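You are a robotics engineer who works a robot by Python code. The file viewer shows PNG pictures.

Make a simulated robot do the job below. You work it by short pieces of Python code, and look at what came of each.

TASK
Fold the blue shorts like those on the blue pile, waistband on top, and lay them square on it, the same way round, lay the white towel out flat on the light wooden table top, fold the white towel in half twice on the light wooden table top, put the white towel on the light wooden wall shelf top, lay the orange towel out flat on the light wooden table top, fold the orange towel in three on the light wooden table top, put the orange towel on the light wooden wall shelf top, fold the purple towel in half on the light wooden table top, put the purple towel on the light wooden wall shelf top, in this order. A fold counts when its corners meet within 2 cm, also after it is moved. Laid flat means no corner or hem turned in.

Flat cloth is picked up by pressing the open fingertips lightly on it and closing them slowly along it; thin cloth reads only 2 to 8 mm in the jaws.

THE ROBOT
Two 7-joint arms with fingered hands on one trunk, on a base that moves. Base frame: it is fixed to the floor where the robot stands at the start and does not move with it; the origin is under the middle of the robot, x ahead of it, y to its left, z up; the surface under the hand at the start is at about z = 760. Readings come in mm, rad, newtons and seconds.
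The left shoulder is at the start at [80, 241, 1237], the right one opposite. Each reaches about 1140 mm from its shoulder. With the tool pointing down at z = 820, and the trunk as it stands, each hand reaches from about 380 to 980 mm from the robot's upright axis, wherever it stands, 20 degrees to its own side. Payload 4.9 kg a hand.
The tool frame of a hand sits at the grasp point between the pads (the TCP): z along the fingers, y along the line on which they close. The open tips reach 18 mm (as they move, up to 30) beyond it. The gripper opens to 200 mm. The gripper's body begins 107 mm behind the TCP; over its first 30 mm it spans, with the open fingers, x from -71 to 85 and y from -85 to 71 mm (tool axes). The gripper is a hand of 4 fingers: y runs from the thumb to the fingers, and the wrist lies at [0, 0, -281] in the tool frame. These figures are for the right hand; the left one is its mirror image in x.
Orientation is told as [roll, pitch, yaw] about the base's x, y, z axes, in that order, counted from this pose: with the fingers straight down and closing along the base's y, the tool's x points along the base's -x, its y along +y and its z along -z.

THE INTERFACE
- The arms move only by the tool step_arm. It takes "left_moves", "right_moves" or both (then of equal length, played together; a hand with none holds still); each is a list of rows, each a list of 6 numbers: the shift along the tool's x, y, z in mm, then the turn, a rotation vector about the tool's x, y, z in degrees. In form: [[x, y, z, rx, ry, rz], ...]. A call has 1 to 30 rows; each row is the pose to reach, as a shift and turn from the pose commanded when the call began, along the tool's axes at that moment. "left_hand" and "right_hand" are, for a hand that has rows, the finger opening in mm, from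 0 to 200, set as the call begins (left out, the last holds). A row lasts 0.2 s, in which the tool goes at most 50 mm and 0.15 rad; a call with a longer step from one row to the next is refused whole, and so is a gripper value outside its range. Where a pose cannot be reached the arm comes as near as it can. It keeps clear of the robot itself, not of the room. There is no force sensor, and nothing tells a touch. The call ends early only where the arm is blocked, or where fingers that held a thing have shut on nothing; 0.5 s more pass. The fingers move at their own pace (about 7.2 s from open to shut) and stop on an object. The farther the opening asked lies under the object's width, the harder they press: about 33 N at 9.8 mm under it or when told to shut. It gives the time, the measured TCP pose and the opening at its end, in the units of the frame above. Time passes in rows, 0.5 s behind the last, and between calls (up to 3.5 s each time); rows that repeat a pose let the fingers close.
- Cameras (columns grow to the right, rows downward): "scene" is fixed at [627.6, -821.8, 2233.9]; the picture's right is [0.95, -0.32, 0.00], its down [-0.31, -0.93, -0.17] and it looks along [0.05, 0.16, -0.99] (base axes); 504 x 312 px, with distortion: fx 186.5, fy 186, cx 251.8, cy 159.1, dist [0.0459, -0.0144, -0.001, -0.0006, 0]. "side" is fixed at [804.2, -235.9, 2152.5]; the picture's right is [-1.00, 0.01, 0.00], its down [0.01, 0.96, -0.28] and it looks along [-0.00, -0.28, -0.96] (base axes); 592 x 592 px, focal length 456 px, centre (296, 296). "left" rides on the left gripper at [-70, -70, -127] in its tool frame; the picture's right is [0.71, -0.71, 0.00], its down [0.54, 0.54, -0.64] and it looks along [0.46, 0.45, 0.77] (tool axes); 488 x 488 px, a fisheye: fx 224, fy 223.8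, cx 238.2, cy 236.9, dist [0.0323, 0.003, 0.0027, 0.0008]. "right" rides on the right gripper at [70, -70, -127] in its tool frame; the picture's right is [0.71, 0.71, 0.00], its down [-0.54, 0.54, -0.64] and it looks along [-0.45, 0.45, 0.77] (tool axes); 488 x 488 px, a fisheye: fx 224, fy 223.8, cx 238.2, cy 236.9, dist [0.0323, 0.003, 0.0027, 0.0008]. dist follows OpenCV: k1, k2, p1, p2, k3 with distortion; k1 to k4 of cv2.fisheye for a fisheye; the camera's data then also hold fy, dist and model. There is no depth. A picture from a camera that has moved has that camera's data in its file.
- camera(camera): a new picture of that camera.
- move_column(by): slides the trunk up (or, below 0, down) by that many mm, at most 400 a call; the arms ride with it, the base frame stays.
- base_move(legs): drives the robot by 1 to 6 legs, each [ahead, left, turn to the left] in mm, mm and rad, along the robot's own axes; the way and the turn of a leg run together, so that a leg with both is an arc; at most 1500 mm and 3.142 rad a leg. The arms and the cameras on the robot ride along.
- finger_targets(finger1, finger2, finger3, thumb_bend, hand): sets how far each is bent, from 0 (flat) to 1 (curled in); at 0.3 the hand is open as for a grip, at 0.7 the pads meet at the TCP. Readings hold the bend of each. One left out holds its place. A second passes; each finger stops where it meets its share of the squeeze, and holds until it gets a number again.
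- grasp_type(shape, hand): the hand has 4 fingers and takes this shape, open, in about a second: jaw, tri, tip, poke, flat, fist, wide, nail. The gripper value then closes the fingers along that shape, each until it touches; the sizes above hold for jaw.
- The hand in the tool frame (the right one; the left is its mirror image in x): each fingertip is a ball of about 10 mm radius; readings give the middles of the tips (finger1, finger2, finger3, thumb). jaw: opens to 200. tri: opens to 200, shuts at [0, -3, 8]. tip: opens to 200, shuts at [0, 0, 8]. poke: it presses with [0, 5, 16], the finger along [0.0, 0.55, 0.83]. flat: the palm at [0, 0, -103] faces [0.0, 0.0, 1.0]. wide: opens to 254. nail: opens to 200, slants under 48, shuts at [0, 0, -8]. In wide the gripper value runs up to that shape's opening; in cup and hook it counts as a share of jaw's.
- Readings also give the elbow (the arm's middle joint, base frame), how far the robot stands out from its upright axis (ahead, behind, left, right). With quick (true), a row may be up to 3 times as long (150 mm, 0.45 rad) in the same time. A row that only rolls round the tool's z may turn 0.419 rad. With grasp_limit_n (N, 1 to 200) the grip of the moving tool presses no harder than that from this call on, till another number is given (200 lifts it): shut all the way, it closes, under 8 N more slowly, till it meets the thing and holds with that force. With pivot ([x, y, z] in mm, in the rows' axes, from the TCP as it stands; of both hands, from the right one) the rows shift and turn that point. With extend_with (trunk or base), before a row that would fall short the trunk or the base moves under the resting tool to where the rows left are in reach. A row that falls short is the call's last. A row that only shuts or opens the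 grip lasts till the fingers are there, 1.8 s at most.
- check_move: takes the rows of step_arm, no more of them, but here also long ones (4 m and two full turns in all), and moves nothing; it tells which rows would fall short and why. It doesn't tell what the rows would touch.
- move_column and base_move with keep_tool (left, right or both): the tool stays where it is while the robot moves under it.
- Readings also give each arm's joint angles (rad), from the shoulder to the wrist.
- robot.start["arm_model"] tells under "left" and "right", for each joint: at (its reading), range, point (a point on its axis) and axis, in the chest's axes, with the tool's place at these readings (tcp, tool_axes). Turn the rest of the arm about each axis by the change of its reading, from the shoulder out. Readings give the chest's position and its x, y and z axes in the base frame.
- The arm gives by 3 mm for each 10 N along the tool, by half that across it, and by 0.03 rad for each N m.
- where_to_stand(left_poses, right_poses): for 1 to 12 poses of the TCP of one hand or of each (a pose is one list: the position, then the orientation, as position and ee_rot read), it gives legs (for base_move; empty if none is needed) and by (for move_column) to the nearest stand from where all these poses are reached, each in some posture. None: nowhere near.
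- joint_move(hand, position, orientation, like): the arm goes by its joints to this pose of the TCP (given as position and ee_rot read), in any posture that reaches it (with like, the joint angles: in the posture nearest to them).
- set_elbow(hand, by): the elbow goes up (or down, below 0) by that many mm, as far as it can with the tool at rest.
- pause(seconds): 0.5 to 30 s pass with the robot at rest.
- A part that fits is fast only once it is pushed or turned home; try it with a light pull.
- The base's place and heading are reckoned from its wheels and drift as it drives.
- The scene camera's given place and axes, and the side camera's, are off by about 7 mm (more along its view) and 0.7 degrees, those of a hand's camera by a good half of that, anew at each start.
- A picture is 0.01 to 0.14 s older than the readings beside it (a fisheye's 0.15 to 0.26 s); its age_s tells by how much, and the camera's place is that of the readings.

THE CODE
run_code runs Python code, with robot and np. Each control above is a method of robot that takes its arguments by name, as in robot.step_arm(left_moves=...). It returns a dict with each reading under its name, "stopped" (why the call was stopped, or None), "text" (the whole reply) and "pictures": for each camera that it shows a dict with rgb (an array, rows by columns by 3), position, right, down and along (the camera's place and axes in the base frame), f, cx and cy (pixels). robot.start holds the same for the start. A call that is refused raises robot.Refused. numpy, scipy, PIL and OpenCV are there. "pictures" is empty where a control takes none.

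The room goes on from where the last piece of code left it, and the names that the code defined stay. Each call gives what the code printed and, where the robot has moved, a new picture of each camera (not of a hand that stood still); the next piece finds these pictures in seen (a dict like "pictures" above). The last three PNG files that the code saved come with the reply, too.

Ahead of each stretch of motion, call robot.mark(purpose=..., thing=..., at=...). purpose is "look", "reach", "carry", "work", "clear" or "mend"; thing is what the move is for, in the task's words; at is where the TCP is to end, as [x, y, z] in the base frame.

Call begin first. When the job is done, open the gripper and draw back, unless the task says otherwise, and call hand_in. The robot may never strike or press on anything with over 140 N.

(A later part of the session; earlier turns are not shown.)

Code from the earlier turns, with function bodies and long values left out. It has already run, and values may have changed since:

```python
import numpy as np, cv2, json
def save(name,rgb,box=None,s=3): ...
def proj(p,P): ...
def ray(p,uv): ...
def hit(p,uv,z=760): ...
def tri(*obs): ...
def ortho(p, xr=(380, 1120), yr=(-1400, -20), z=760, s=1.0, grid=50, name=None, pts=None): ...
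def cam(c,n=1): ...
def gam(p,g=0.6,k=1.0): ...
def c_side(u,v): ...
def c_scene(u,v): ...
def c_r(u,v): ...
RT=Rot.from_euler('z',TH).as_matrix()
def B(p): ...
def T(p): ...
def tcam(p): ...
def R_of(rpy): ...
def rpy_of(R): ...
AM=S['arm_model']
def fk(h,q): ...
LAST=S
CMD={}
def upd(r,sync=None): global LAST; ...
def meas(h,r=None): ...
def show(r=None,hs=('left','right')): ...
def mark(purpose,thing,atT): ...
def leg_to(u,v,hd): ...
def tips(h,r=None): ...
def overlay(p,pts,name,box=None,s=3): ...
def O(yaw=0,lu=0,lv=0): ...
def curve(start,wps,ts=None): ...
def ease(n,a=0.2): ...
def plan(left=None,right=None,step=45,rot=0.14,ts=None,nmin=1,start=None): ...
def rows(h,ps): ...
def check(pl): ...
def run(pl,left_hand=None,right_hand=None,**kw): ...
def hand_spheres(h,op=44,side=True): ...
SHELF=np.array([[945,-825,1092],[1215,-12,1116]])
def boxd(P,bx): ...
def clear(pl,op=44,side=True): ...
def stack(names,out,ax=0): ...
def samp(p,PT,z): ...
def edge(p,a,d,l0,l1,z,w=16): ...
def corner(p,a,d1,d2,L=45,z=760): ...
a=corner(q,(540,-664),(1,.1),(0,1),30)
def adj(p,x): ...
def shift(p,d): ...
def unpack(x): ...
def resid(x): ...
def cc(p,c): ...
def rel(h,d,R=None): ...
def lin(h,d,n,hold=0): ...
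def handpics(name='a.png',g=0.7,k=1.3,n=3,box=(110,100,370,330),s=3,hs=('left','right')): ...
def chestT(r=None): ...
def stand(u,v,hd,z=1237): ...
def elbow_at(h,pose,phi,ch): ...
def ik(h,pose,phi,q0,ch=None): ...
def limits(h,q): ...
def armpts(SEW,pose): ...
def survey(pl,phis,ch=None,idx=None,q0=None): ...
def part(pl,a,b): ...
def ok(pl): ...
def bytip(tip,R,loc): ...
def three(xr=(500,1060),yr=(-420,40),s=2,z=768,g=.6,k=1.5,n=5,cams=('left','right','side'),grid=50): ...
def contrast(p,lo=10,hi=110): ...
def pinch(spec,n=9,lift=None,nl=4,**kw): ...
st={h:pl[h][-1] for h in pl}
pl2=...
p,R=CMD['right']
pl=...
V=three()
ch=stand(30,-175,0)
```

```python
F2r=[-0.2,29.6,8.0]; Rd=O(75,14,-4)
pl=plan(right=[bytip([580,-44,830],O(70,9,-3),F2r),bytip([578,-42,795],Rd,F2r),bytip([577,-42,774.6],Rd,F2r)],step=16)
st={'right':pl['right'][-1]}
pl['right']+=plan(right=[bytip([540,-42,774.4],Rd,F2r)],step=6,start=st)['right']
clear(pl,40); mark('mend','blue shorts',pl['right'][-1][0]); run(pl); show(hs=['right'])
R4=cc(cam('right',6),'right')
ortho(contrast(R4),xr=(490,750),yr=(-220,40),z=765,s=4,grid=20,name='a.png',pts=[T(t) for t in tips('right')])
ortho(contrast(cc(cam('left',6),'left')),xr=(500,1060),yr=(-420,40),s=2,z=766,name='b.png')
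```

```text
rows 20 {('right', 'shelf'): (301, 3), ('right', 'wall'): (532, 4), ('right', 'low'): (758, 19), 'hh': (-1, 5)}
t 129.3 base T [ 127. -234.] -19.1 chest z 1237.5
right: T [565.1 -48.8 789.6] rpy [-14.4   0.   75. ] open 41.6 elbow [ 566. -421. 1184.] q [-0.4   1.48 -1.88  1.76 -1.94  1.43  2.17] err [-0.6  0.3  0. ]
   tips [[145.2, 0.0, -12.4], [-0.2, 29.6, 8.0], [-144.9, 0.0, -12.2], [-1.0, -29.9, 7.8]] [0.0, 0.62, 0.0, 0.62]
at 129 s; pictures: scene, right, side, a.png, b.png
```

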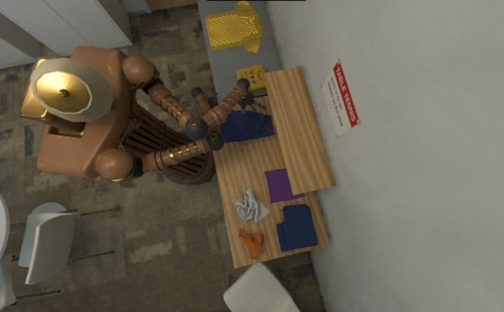

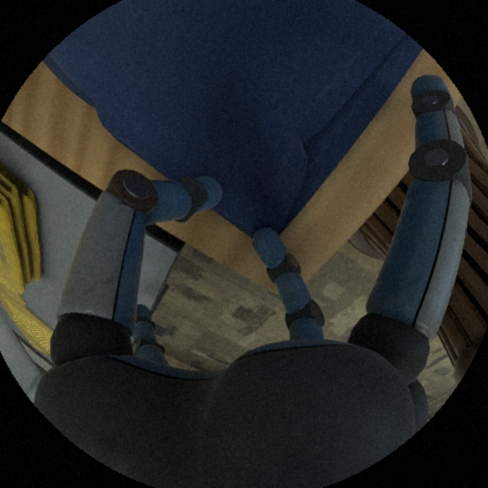

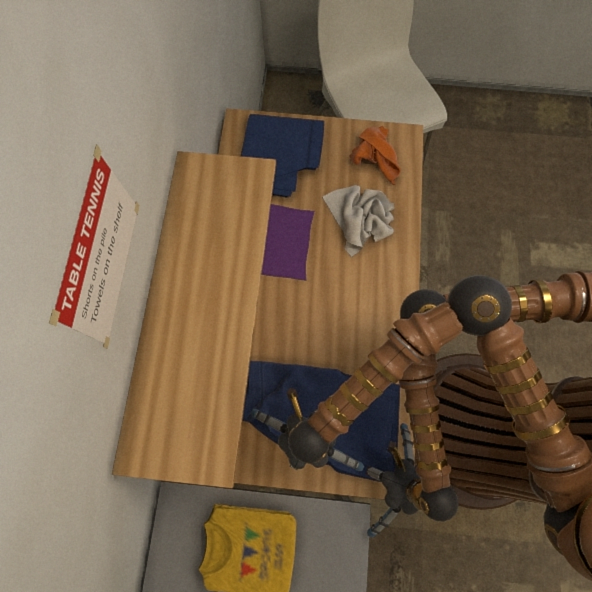

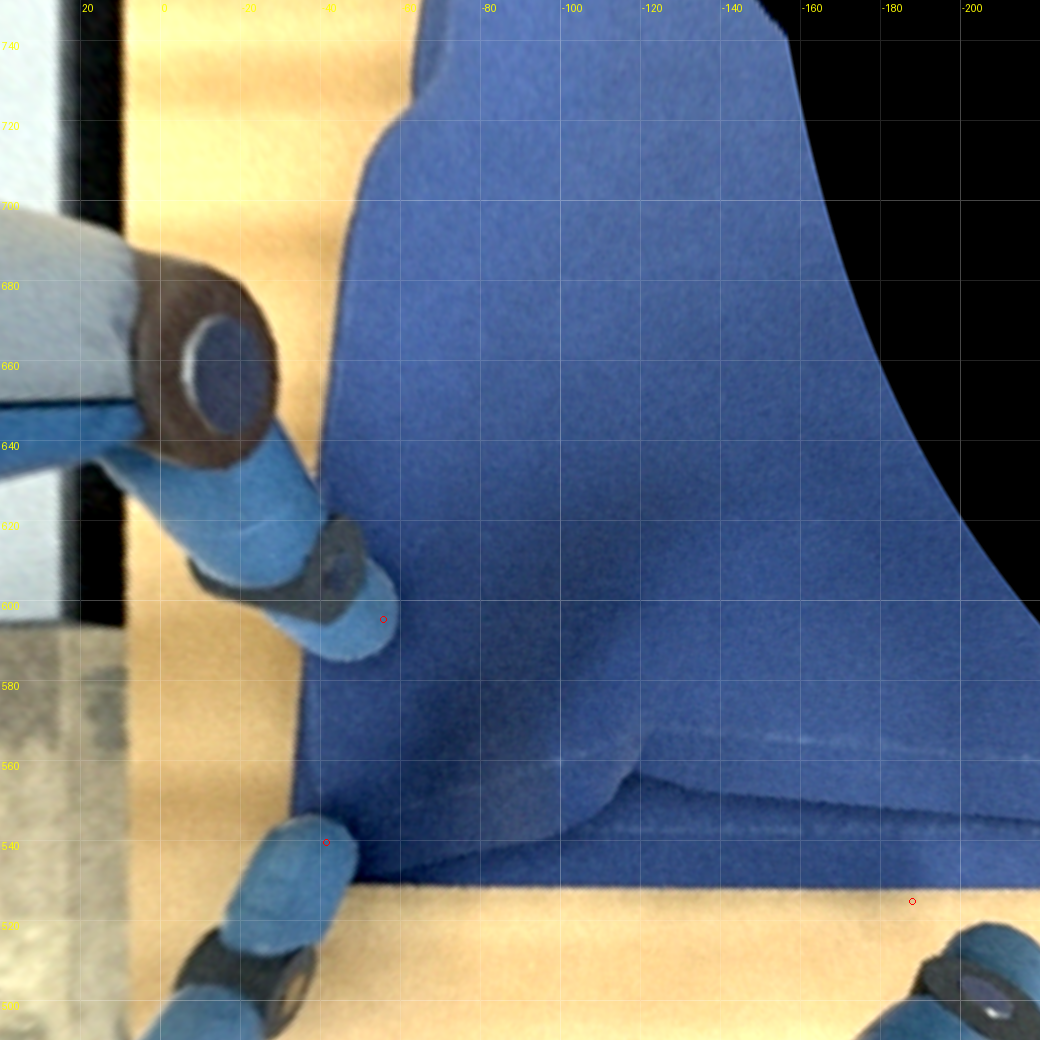

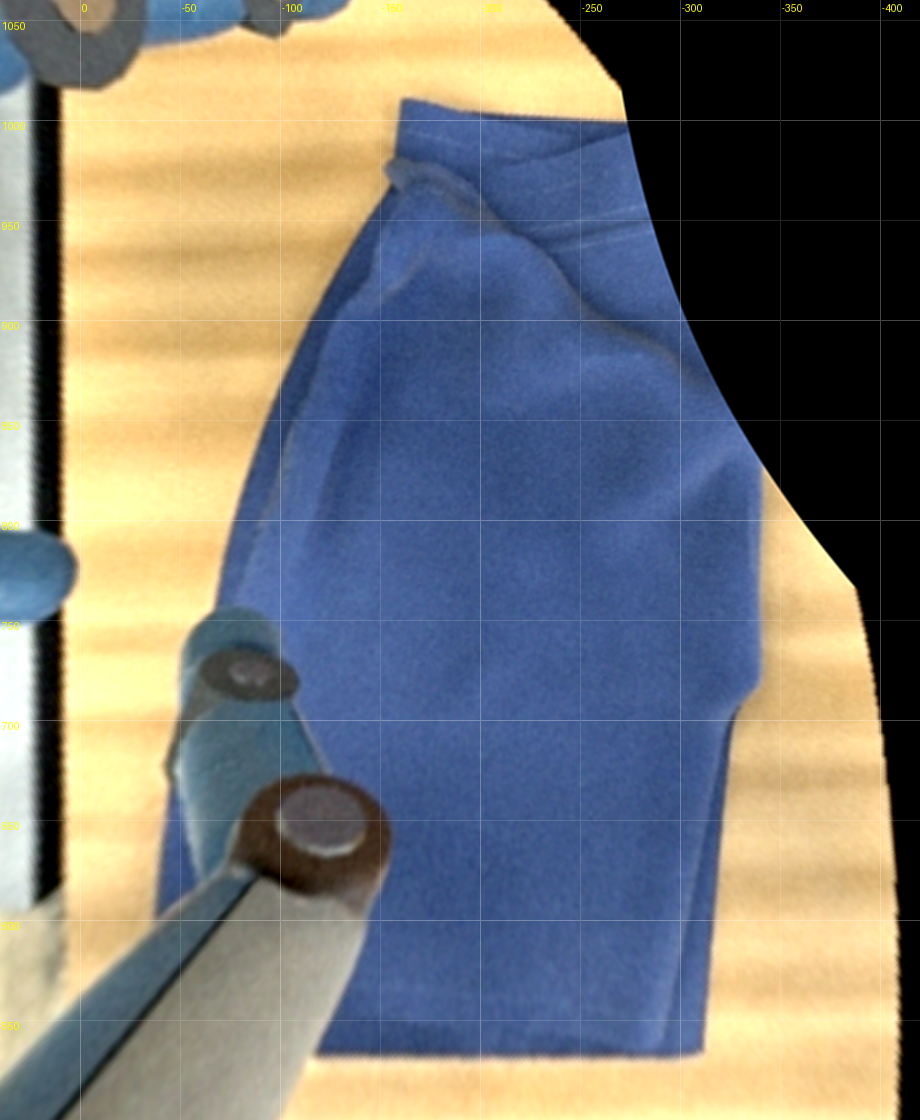

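```python
def clear(pl,op=44,side=True,quiet=False):
    n=len(next(iter(pl.values()))); res={}
    for i in range(n):
        W={}
        for h in('left','right'):
            p,R=pl[h][i] if h in pl else CMD[h]; s=hand_spheres(h,op,side); W[h]=(p+s[:,:3]@R.T,s[:,3])
            if h in pl:
                for k,v in(('shelf',(boxd(W[h][0],SHELF)-s[:,3]).min()),('wall',(1200-W[h][0][:,0]-s[:,3]).min()),('low',(W[h][0][:,2]-s[:,3]).min()+6)):
                    if (h[0],k) not in res or v<res[h[0],k][0]: res[h[0],k]=(round(float(v)),i)
        d=(np.linalg.norm(W['left'][0][:,None]-W['right'][0][None],axis=2)-W['left'][1][:,None]-W['right'][1][None]).min()
        if 'hh' not in res or d<res['hh'][0]: res['hh']=(round(float(d)),i)
    if not quiet: print('rows',n,' '.join(f"{''.join(k)}={v[0]}@{v[1]}" for k,v in res.items()))
    return res
def go(pl,left_hand=None,right_hand=None,op=44,shelf=4,hh=6,low=755,side=True,**kw):
    res=clear(pl,op,side)
    for k,v in res.items():
        lim=hh if k=='hh' else {'shelf':shelf,'wall':10,'low':low}[k[1]]
        if v[0]<lim: raise RuntimeError(f'clearance {k} {v}')
    if not ok(pl): raise RuntimeError('reach')
    return run(pl,left_hand,right_hand,**kw)
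pl=plan(right=[([562,-55,825],O(78,8,-2)),([535,-180,860],O(115)),([545,-275,860],O(180))],step=30)
mark('mend','blue shorts',[545,-275,860]); go(pl)
lg=leg_to(0,-175,0); print(lg)
r=upd(robot.base_move(legs=[lg],keep_tool='right'),['left','right']); show()
```

```text
rows 19 rshelf=304@10 rwall=499@18 rlow=778@0 hh=40@3
[-135.70952826689987, 37.26658855654688, 0.333]
t 137.7 base T [   4. -175.] -0.1 chest z 1244.2
left: T [607.6 141.  930.2] rpy [ 0.   0.  -1.1] open 30.1 elbow [ 427. -202. 1366.] q [-0.75  1.87  1.87  2.04 -1.72 -1.18  0.34] err [0. 0. 0.]
   tips [[-145.5, -0.2, -12.7], [0.6, 25.1, 8.7], [145.5, 0.2, -13.3], [-0.3, -24.7, 8.8]] [0.0, 0.64, 0.0, 0.64]
right: T [ 550.3 -276.5  859. ] rpy [  -0.3    0.1 -179.8] open 40.3 elbow [ 462. -659. 1282.] q [ 0.66  1.69 -1.9   2.13 -1.66  1.23 -0.11] err [0. 0. 0.]
   tips [[145.2, 0.0, -12.4], [-0.2, 29.6, 8.0], [-144.9, 0.0, -12.2], [-1.0, -29.9, 7.8]] [0.0, 0.62, 0.0, 0.62]
at 138 s; pictures: scene, right, left, side
```

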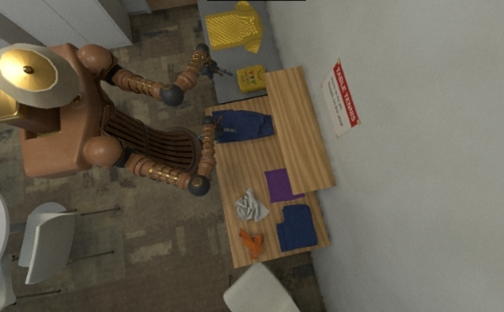

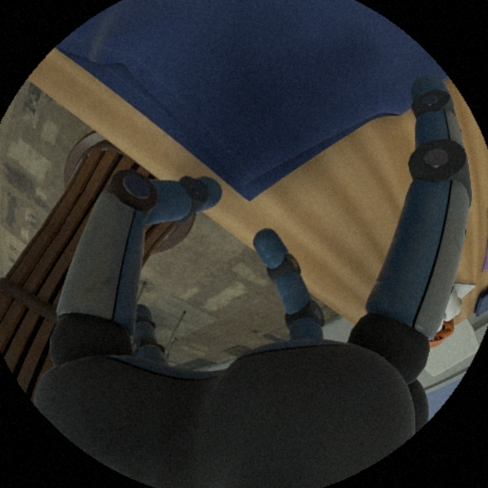

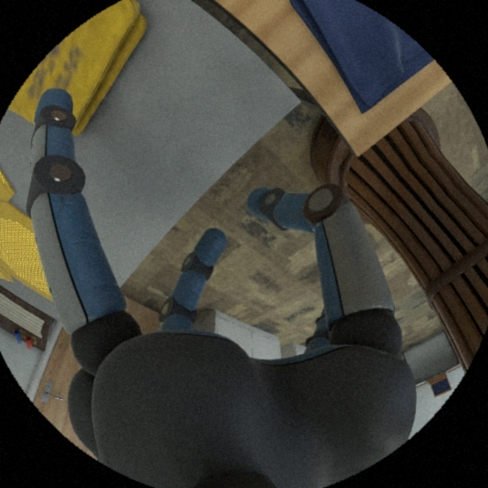

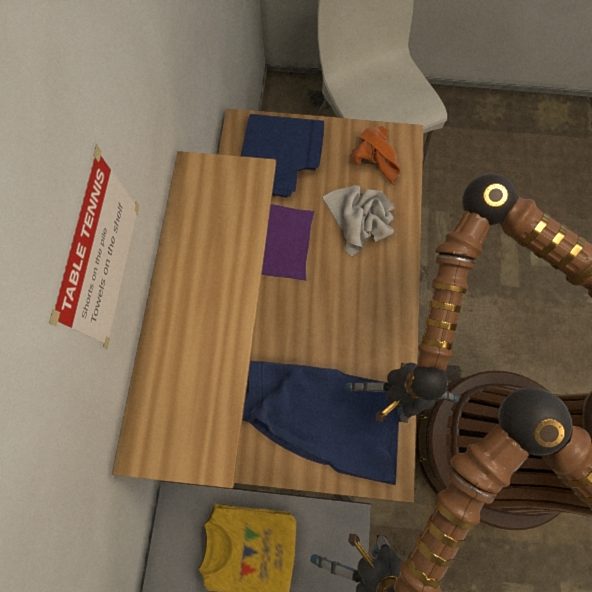

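```python
def jmove(h,p,R,like):
    r=upd(robot.joint_move(hand=h,position=[float(x) for x in B(p)],orientation=[float(x) for x in rpy_of(RT@R)],like=[float(x) for x in like]),[h]); CMD[h]=(np.array(p,float),R); return r
pose=(np.array([565,30,930.]),O(0))
q,sew=ik('left',pose,80,np.array([.7,1.6,-1.8,2.1,-1.6,1.3,-.1])); print(q.round(2),sew[1].round())
mark('mend','blue shorts',pose[0])
try:
    r=jmove('left',*pose,q); print(r['text'][:200])
except robot.Refused as e: print('refused',e)
show()
```

```text
[ 0.93  1.69 -1.72  2.16 -1.56  1.38 -0.34] [ 390.  398. 1287.]
refused it found no way there; nothing moved
t 137.7 base T [   4. -175.] -0.1 chest z 1244.2
left: T [607.6 141.  930.2] rpy [ 0.   0.  -1.1] open 30.1 elbow [ 427. -202. 1366.] q [-0.75  1.87  1.87  2.04 -1.72 -1.18  0.34] err [0. 0. 0.]
   tips [[-145.5, -0.2, -12.7], [0.6, 25.1, 8.7], [145.5, 0.2, -13.3], [-0.3, -24.7, 8.8]] [0.0, 0.64, 0.0, 0.64]
right: T [ 550.3 -276.5  859. ] rpy [  -0.3    0.1 -179.8] open 40.3 elbow [ 462. -659. 1282.] q [ 0.66  1.69 -1.9   2.13 -1.66  1.23 -0.11] err [0. 0. 0.]
   tips [[145.2, 0.0, -12.4], [-0.2, 29.6, 8.0], [-144.9, 0.0, -12.2], [-1.0, -29.9, 7.8]] [0.0, 0.62, 0.0, 0.62]
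at 138 s; pictures: scene, side
```

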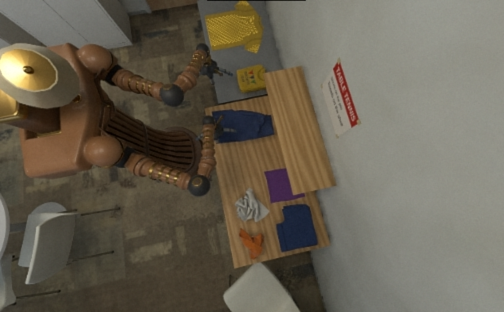

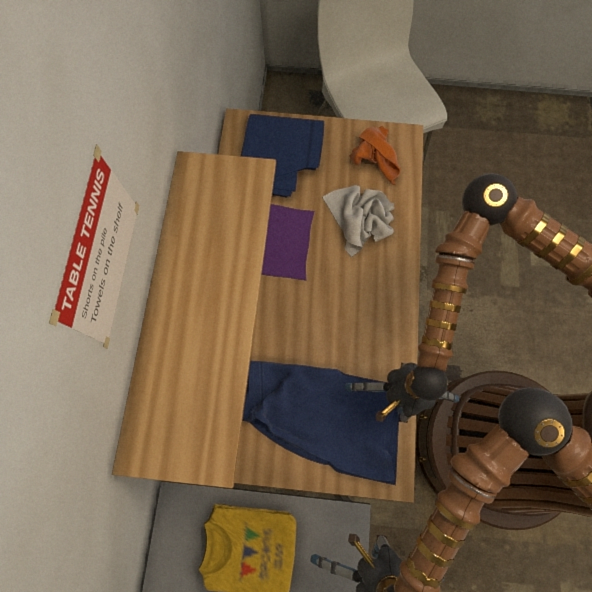

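```python
def jpath(h,qa,qb,n=21):
    ch=chestT(); P=[];lo=1e9
    for t in np.linspace(0,1,n):
        p,R,pts=fk(h,qa+(qb-qa)*t); P.append(ch[0]+ch[1]@p)
    P=np.array(P); d=P[-1]-P[0]; s=np.clip((P-P[0])@d/(d@d+1e-9),0,1)
    return np.linalg.norm(P-P[0]-s[:,None]*d,axis=1).max(), min(P[0,2],P[-1,2])-P[:,2].min(), P
qa=np.array(LAST['left_joint angles']); ch=chestT()
from scipy.optimize import minimize
def wrap_best(qb,starts):
    best=None
    for q0 in starts:
        def cost(qm):
            a=jpath('left',qa,qm,9);b=jpath('left',qm,qb,9); p=a[2][-1]
            return max(a[0],b[0])+3*max(a[1]-25,0)+3*max(b[1]-25,0)+0.35*(np.linalg.norm(p-a[2][0])+np.linalg.norm(p-b[2][-1]))+3*max(a[2][:,0].max()-760,0)+3*max(b[2][:,0].max()-760,0)+3*max(900-p[2],0)
        r=minimize(cost,q0,method='Powell',bounds=[(a+.1,b-.1) for a,b in AM['left']['range']],options={'maxfev':900})
        if best is None or r.fun<best.fun: best=r
    qm=best.x;a=jpath('left',qa,qm);b=jpath('left',qm,qb); p,R,pts=fk('left',qm)
    print(qm.round(2),round(best.fun),'dev',round(a[0]),round(b[0]),'sink',round(a[1]),round(b[1]),'p',a[2][-1].round(),'z',(ch[1]@R)[:,2].round(2),'elbow',(ch[0]+ch[1]@pts[3]).round()); return qm
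qb1=q.copy(); qm1=wrap_best(qb1,[np.array([.1,.3,0,1.6,-1.6,0,0.])])
qb2,_=ik('left',(pose[0],O(180)),80,np.array([.7,1.6,-1.8,2.1,1.5,-1.3,-.1])); print(qb2.round(2)); qm2=wrap_best(qb2,[np.array([.1,.5,0,1.8,0,-1.3,0.])])
```

```text
[-0.6   0.3  -0.53  1.8  -2.15 -1.68 -0.04] 639 dev 376 383 sink 0 0 p [ 511. -213. 1140.] z [0.52 0.66 0.55] elbow [215. -45. 828.]
[ 0.93  1.69 -1.72  2.16  1.58 -1.38 -0.34]
[ 0.08  0.07  0.54  2.28  1.14 -1.91  2.39] 389 dev 344 344 sink 0 0 p [565.  95. 923.] z [ 0.54 -0.69 -0.48] elbow [154.  93. 800.]
at 138 s; pictures: none, as the robot has not moved
```

```python
pl=plan(left=[([760,150,990],O(-90,40))]); go(pl)
r=upd(robot.set_elbow(hand='left',by=-600)); show(hs=['left'])
pose=(np.array([600,70,950.]),O(-170,8))
q,sew=ik('left',pose,95,np.array([.7,1.6,-1.8,2.1,1.5,-1.3,-.1])); print(q.round(2),sew[1].round())
a=jpath('left',np.array(LAST['left_joint angles']),q); print(a[0],a[1])
```

```text
rows 15 lshelf=186@8 lwall=396@14 llow=913@0 hh=205@7
Traceback (most recent call last):
  File "code50", line 3, in <module>
    r=upd(robot.set_elbow(hand='left',by=-600)); show(hs=['left'])
          ~~~~~~~~~~~~~~~^^^^^^^^^^^^^^^^^^^^^
Refused: -600 is not a number from -400 to 400
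at 142 s; pictures: scene, left, side
```

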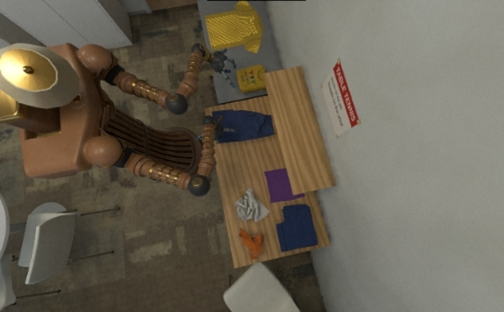

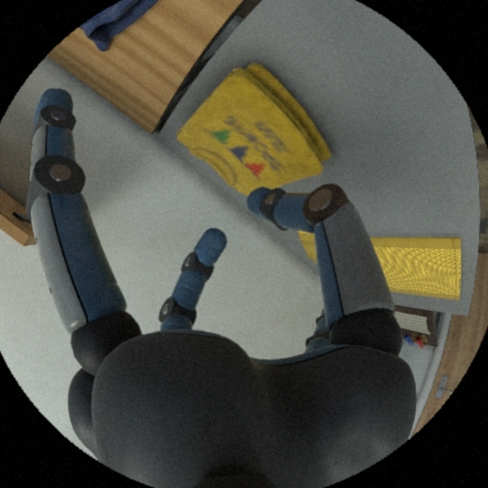

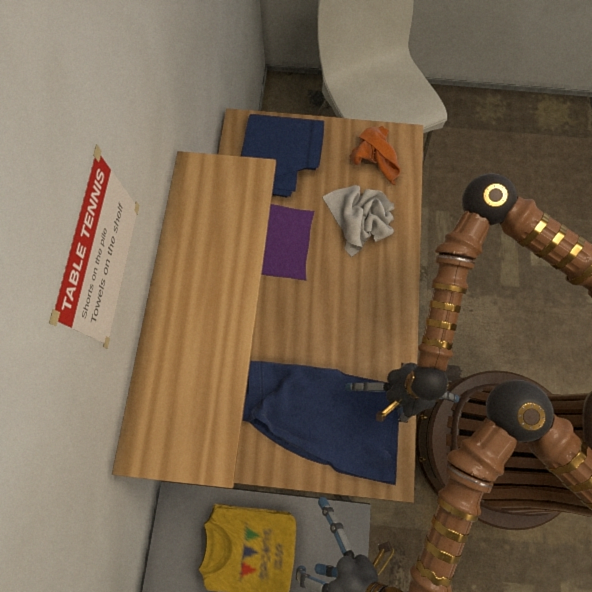

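```python
r=upd(robot.set_elbow(hand='left',by=-400)); show(hs=['left'])
if LAST['left_joint angles'][2]>0.25:
    r=upd(robot.set_elbow(hand='left',by=-200)); show(hs=['left'])
pose=(np.array([600,70,950.]),O(-170,8))
q,sew=ik('left',pose,95,np.array([.7,1.6,-1.8,2.1,1.5,-1.3,-.1])); print(q.round(2),sew[1].round())
a=jpath('left',np.array(LAST['left_joint angles']),q); print(a[0],a[1])
```

```text
t 145.5 base T [   4. -175.] -0.1 chest z 1243.9
left: T [759.5 152.6 989.3] rpy [ 40.1  -0.  -90. ] open 30.1 elbow [365. -51. 911.] q [-0.49  0.67  0.84  2.11 -0.24 -1.89 -0.55] err [-0.5  2.6 -0.7]
   tips [[-145.5, -0.2, -12.7], [0.6, 25.1, 8.7], [145.5, 0.2, -13.3], [-0.3, -24.7, 8.8]] [0.0, 0.64, 0.0, 0.64]
t 147.1 base T [   4. -175.] -0.1 chest z 1244.3
left: T [759.4 152.7 989.2] rpy [ 40.    0.1 -89.8] open 30.1 elbow [343.  60. 875.] q [-0.06  0.52  0.29  2.11  0.01 -1.92 -0.23] err [-0.6  2.7 -0.8]
   tips [[-145.5, -0.2, -12.7], [0.6, 25.1, 8.7], [145.5, 0.2, -13.3], [-0.3, -24.7, 8.8]] [0.0, 0.64, 0.0, 0.64]
[ 1.03  1.48 -1.55  2.18  1.38 -1.58 -0.25] [ 354.  429. 1203.]
323.0226318015152 0.0
at 147 s; pictures: scene, side
```

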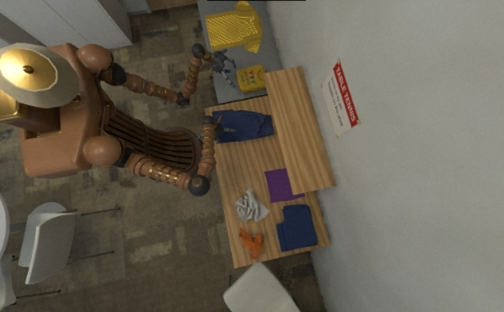

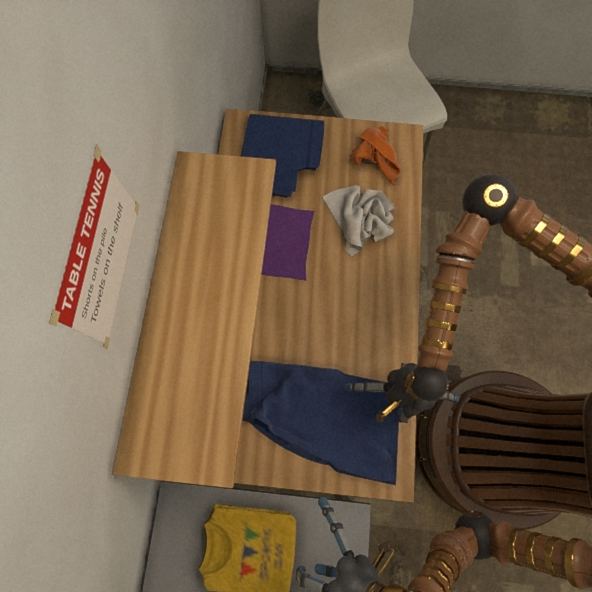

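```python
pose=(np.array([700,110,965.]),O(-120,28))
qa=np.array(LAST['left_joint angles'])
for phi in(125,135,145):
    q,sew=ik('left',pose,phi,np.array([.7,1.0,-1.,2.1,.6,-1.7,-.1])); a=jpath('left',qa,q); print(phi,q.round(2),sew[1].round(),round(a[0]),round(a[1]))
    if a[0]<170: break
try:
    r=jmove('left',*pose,q); show(hs=['left'])
    pl=plan(left=[([590,20,900],O(-165,8)),([548,-65,850],O(-180))],step=35); go(pl,left_hand=40); show()
except robot.Refused as e: print('refused',e)
```

```text
125 [ 1.04  1.03 -1.28  2.15  0.82 -1.77  0.28] [ 321.  383. 1022.] 170 0
135 [ 0.97  0.89 -1.15  2.15  0.72 -1.88  0.16] [321. 343. 974.] 125 0
t 151.8 base T [   4. -175.] -0.1 chest z 1243.9
left: T [700.5 110.1 964.5] rpy [  24.9   13.4 -117.1] open 30.1 elbow [316. 337. 970.] q [ 0.98  0.87 -1.13  2.16  0.72 -1.88  0.14] err [ 0.5  0.1 -0.5]
   tips [[-145.5, -0.2, -12.7], [0.6, 25.1, 8.7], [145.5, 0.2, -13.3], [-0.3, -24.7, 8.8]] [0.0, 0.64, 0.0, 0.64]
rows 14 lshelf=245@0 lwall=431@0 llow=832@13 hh=68@13
t 155.1 base T [   4. -175.] -0.1 chest z 1244.0
left: T [548.  -65.8 850.5] rpy [ -0.1  -0.1 180. ] open 39.7 elbow [ 420.  328. 1098.] q [ 0.77  1.24 -1.64  2.14  1.25 -1.69 -0.21] err [ 0.  -0.8  0.5]
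   tips [[-145.5, -0.2, -12.7], [0.2, 30.0, 7.7], [145.5, 0.2, -13.3], [0.2, -30.2, 8.0]] [0.0, 0.62, 0.0, 0.62]
right: T [ 549.9 -275.5  859.5] rpy [  -0.2    0.2 -179.8] open 40.3 elbow [ 462. -659. 1282.] q [ 0.66  1.68 -1.9   2.13 -1.66  1.23 -0.11] err [-0.4  1.1  0.5]
   tips [[145.2, 0.0, -12.4], [-0.2, 29.6, 8.0], [-144.9, 0.0, -12.2], [-1.0, -29.9, 7.8]] [0.0, 0.62, 0.0, 0.62]
at 155 s; pictures: scene, left, side
```

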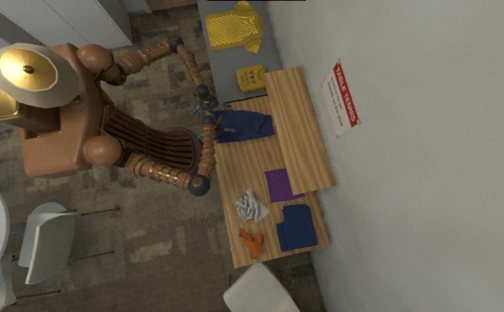

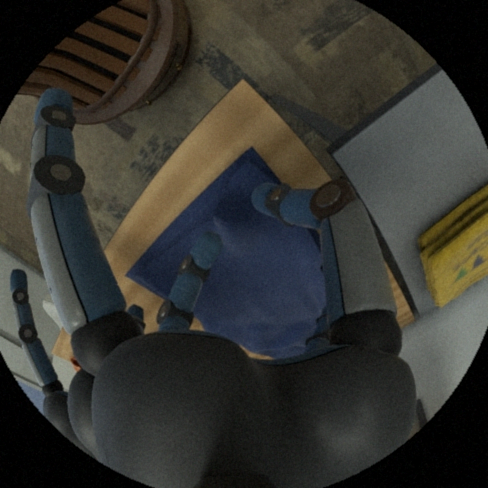

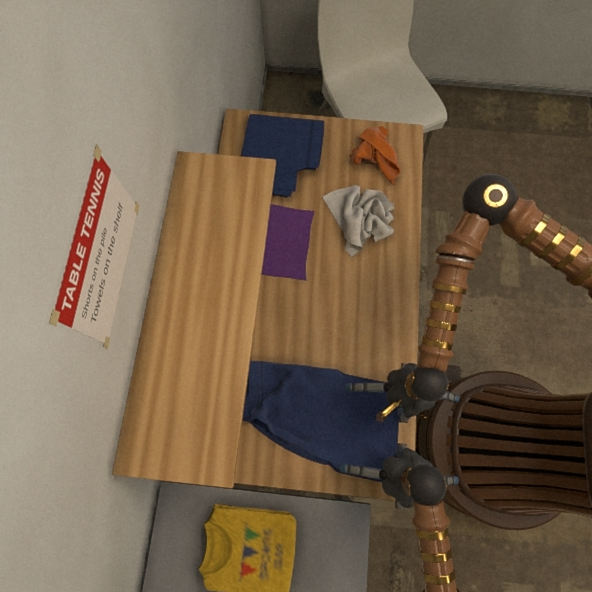

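```python
L6=cc(cam('left',6),'left');R6=cc(cam('right',6),'right')
ortho(contrast(L6),xr=(450,700),yr=(-340,40),z=765,s=3.4,grid=20,name='a.png',pts=[T(t) for t in tips('left')])
ortho(contrast(R6),xr=(450,700),yr=(-340,40),z=765,s=3.4,grid=20,name='b.png',pts=[T(t) for t in tips('right')])
print(corner(L6,(479,10),(1,0),(0,-1),50,761))
S6=cc(cam('side',6),'side'); ortho(contrast(S6,15,120),xr=(450,700),yr=(-340,40),z=765,s=3.4,grid=20,name='c.png')
```

```text
[479.5728016    9.31059663]
at 155 s; pictures: a.png, b.png, c.png
```

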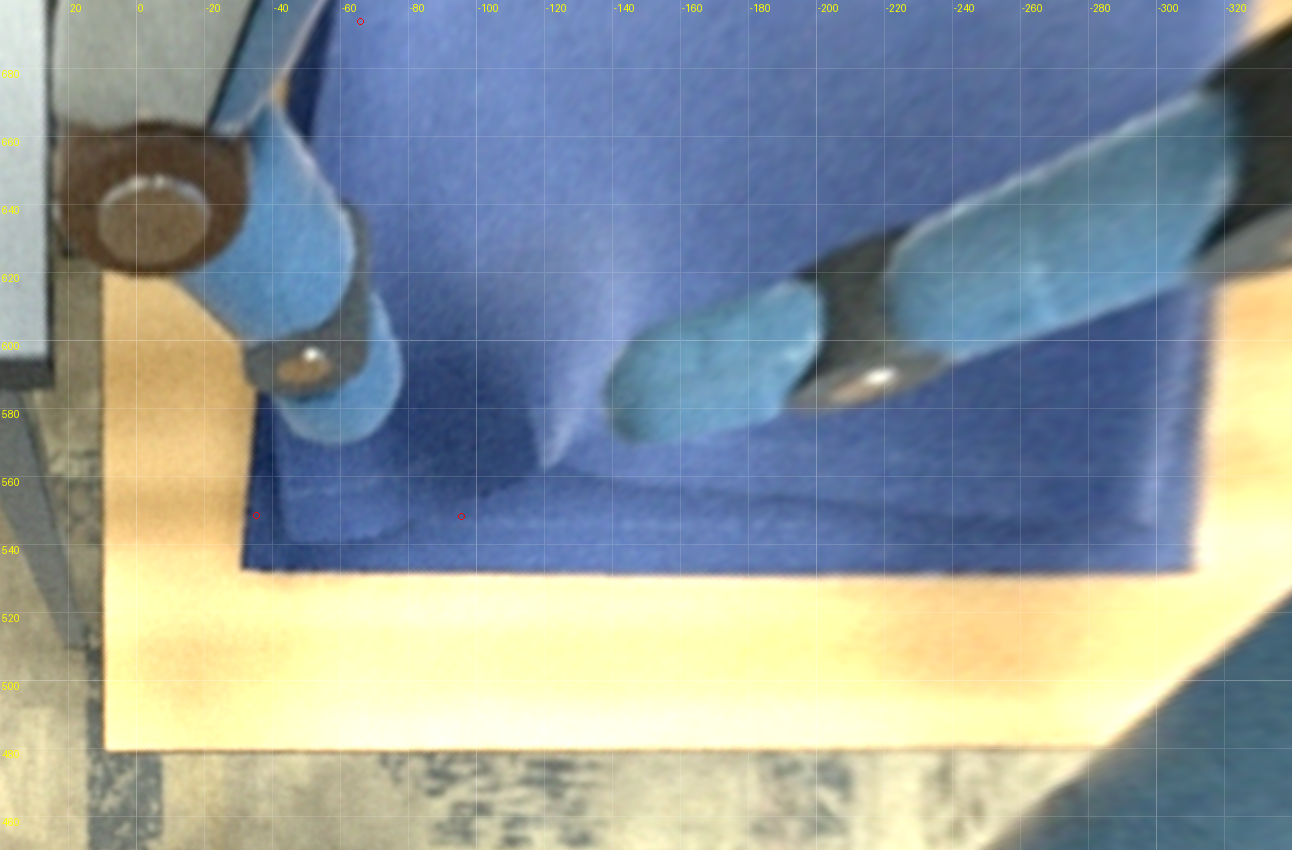

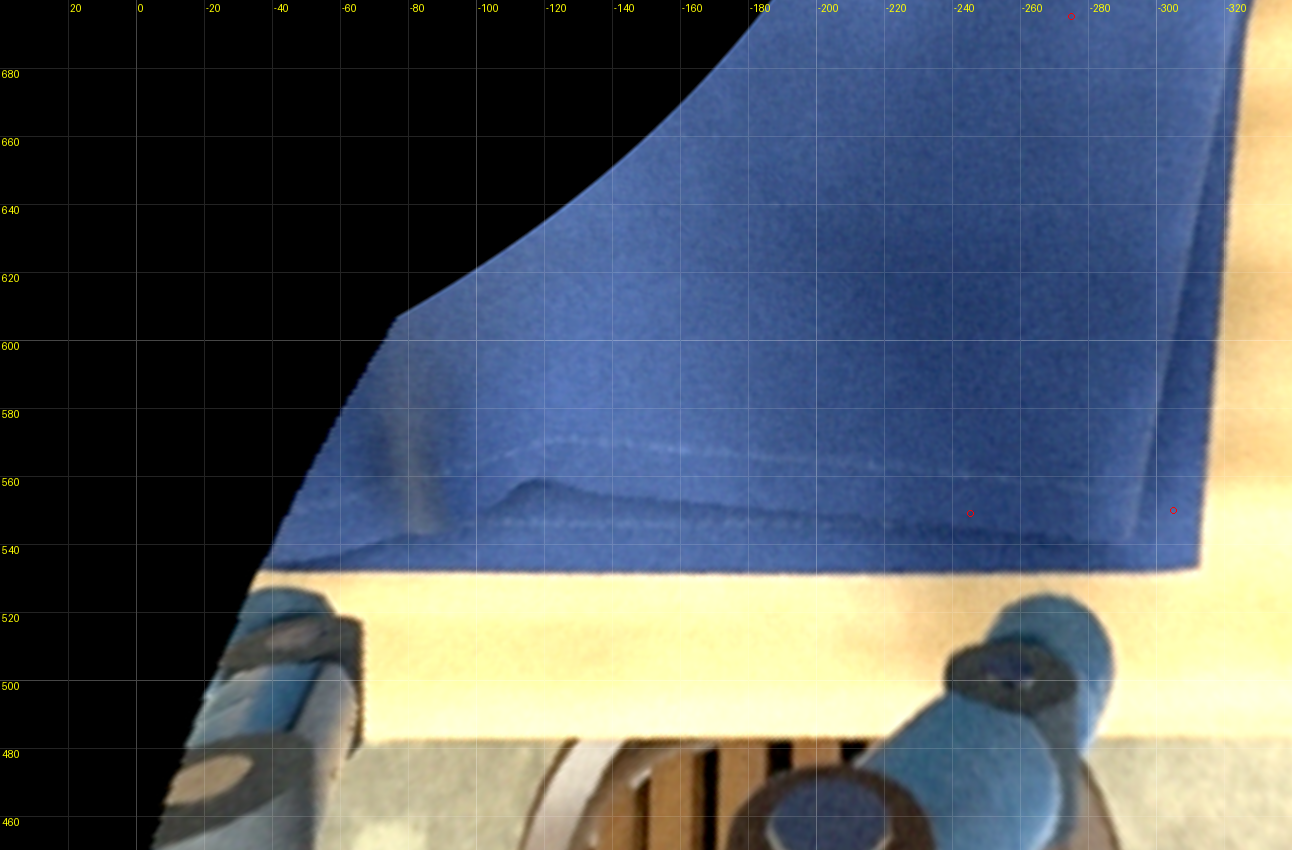

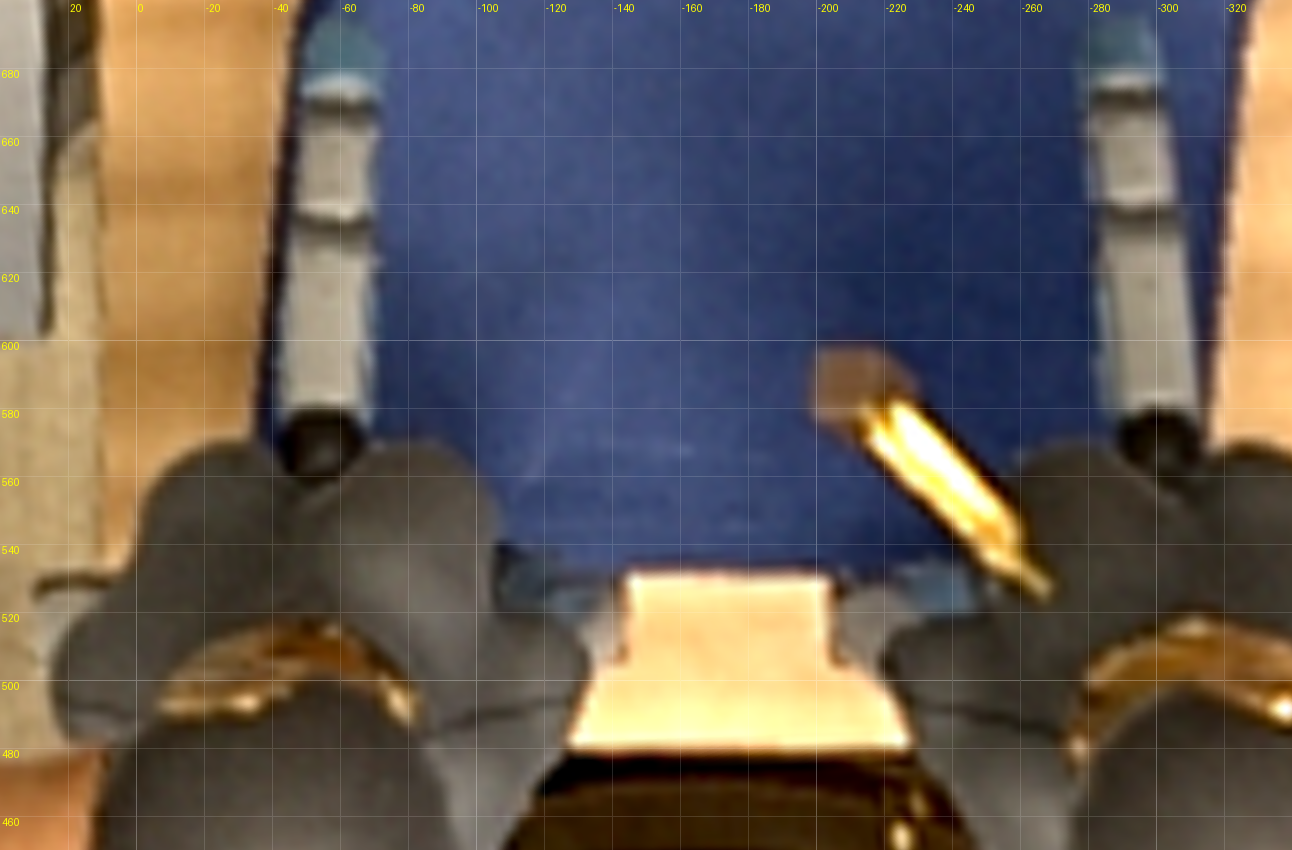

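```python
THl=[0.2,-30.2,8.0]; Rl=O(180,0,-14); Rr=O(180)
pl=plan(left=[bytip([549,-50,795],Rl,THl),bytip([549,-50,772.8],Rl,THl)],right=[([552,-255,803],Rr),([552,-255,782.2],Rr)],step=16)
mark('mend','blue shorts',[544,-275,782]); go(pl); show()
run({'right':lin('right',[-8,-20,0],6)}); show(hs=['right'])
def two(xr=(450,700),yr=(-340,40),z=765,s=3.4,grid=20,n=5):
    o={}
    for h,nm in(('left','a.png'),('right','b.png')):
        o[h]=cc(cam(h,n),h); ortho(contrast(o[h]),xr=xr,yr=yr,z=z,s=s,grid=grid,name=nm,pts=[T(t) for t in tips(h)])
    return o
V=two()
```

```text
rows 7 lshelf=325@0 lwall=495@2 llow=763@6 rshelf=320@0 rwall=492@2 rlow=764@6 hh=56@4
t 157.0 base T [   4. -175.] -0.1 chest z 1244.1
left: T [548.2 -77.  789. ] rpy [ 13.8  -0.2 179.8] open 40.0 elbow [ 353.  355. 1029.] q [ 0.94  1.08 -1.71  2.11  1.17 -1.48 -0.4 ] err [-0.6  0.3  1.1]
   tips [[-145.5, -0.2, -12.7], [0.2, 30.0, 7.7], [145.5, 0.2, -13.3], [-0.4, -29.3, 7.8]] [0.0, 0.62, 0.0, 0.62]
right: T [ 551.2 -253.6  783.5] rpy [   0.     0.  -179.8] open 40.6 elbow [ 480. -630. 1230.] q [ 0.57  1.58 -2.    2.04 -1.78  1.18 -0.07] err [-0.8  1.4  1.3]
   tips [[145.2, 0.0, -12.4], [-0.2, 29.6, 8.0], [-144.9, 0.0, -12.2], [-1.0, -29.9, 7.8]] [0.0, 0.62, 0.0, 0.62]
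t 158.7 base T [   4. -175.] -0.1 chest z 1244.0
right: T [ 544.  -273.8  783.1] rpy [  -0.2    0.  -179.8] open 39.4 elbow [ 470. -648. 1234.] q [ 0.62  1.59 -2.02  2.08 -1.79  1.17 -0.08] err [0.  1.2 0.9]
   tips [[145.2, 0.0, -12.4], [1.0, 28.1, 8.0], [-144.9, 0.0, -12.2], [-1.0, -29.9, 7.8]] [0.0, 0.62, 0.0, 0.62]
at 159 s; pictures: scene, right, left, side, a.png, b.png
```

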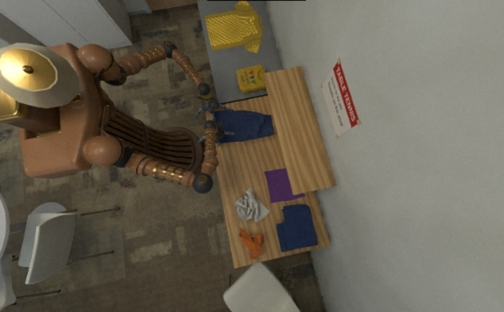

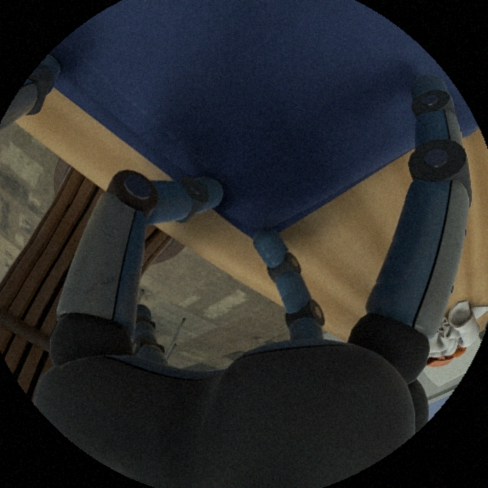

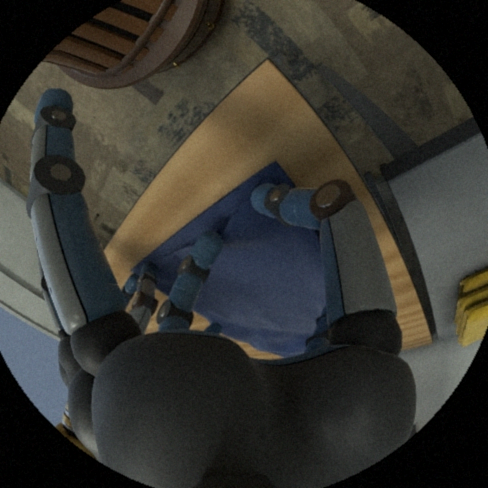

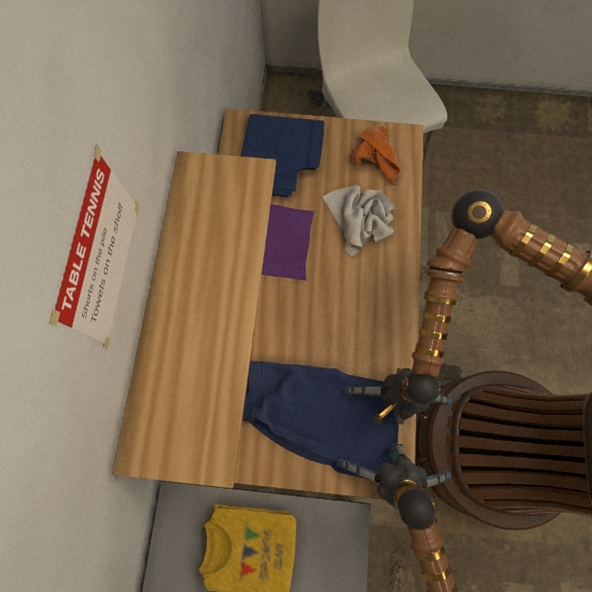

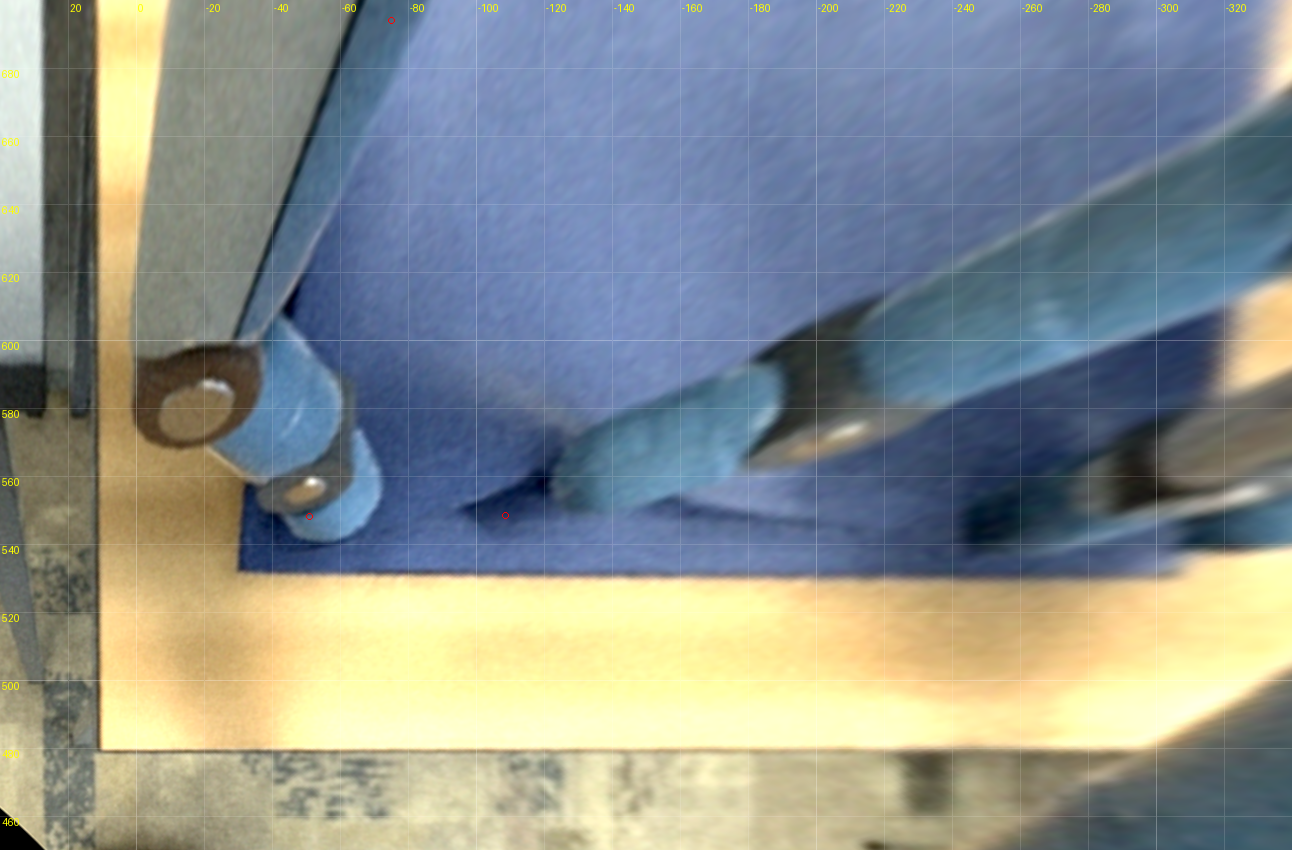

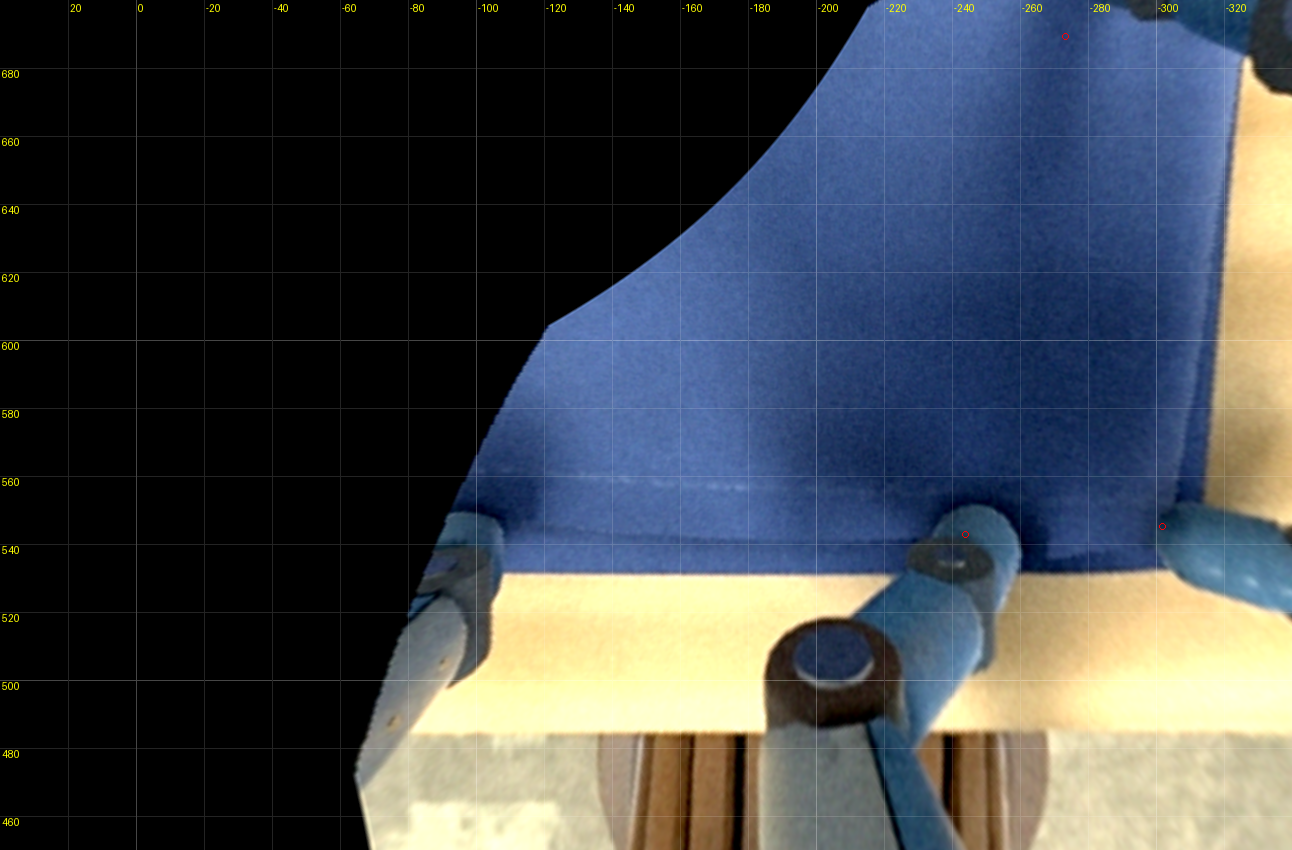

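```python
Rl=O(180)
pl=plan(left=[bytip([549,-50,773],O(180,0,-14),THl),([553,-78,792],O(180,0,-4)),([556,-78,780.5],Rl)],right=[([544,-280,782.2],Rr),([550,-275,792],Rr),([555,-272,780.5],Rr)],step=6,ts=[0,1,3,5])
go(pl); show()
pinch({'left':[0,-16,0],'right':[0,16,0]},n=10,lift=[-3,0,45],nl=4,grasp_limit_n=200); show()
handpics('a.png',0.6,1.6,box=(90,60,370,330))
```

```text
rows 9 lshelf=347@7 lwall=488@7 llow=762@8 rshelf=343@5 rwall=489@8 rlow=762@8 hh=50@8
t 161.0 base T [   4. -175.] -0.1 chest z 1244.7
left: T [555.8 -78.2 782.5] rpy [   0.1    0.  -179.9] open 40.0 elbow [ 412.  313. 1060.] q [ 0.75  1.16 -1.73  2.05  1.13 -1.62 -0.25] err [-0.2 -0.2  2. ]
   tips [[-145.5, -0.2, -12.7], [0.2, 30.0, 7.7], [145.5, 0.2, -13.3], [0.4, -29.2, 7.4]] [0.0, 0.62, 0.0, 0.62]
right: T [ 554.5 -271.4  782.6] rpy [  -0.1    0.  -179.7] open 41.3 elbow [ 473. -644. 1234.] q [ 0.61  1.58 -2.01  2.05 -1.78  1.17 -0.1 ] err [-0.5  0.6  2.1]
   tips [[145.2, 0.0, -12.4], [0.2, 30.4, 7.8], [-144.9, 0.0, -12.2], [0.1, -28.9, 7.2]] [0.0, 0.62, 0.0, 0.62]
t 164.2 base T [   4. -175.] -0.1 chest z 1244.5
left: T [553.  -94.9 826.3] rpy [   0.1    0.  -179.9] open 2.6 elbow [ 429.  301. 1074.] q [ 0.71  1.19 -1.65  2.08  1.19 -1.69 -0.2 ] err [ 0.  -0.9  0.8]
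   tips [[-114.7, -0.7, 6.2], [0.0, 11.7, 8.0], [115.4, 0.2, 6.0], [-0.8, -10.8, 7.3]] [0.26, 0.69, 0.26, 0.7]
right: T [ 551.6 -255.5  826.6] rpy [  -0.1    0.1 -179.8] open 4.2 elbow [ 477. -636. 1260.] q [ 0.59  1.64 -1.95  2.08 -1.7   1.21 -0.08] err [-0.4  0.5  1.1]
   tips [[116.4, 0.7, 6.3], [0.9, 10.3, 7.6], [-116.7, -0.2, 6.7], [-0.4, -9.2, 7.5]] [0.26, 0.7, 0.26, 0.69]
at 164 s; pictures: scene, right, left, side, a.png
```

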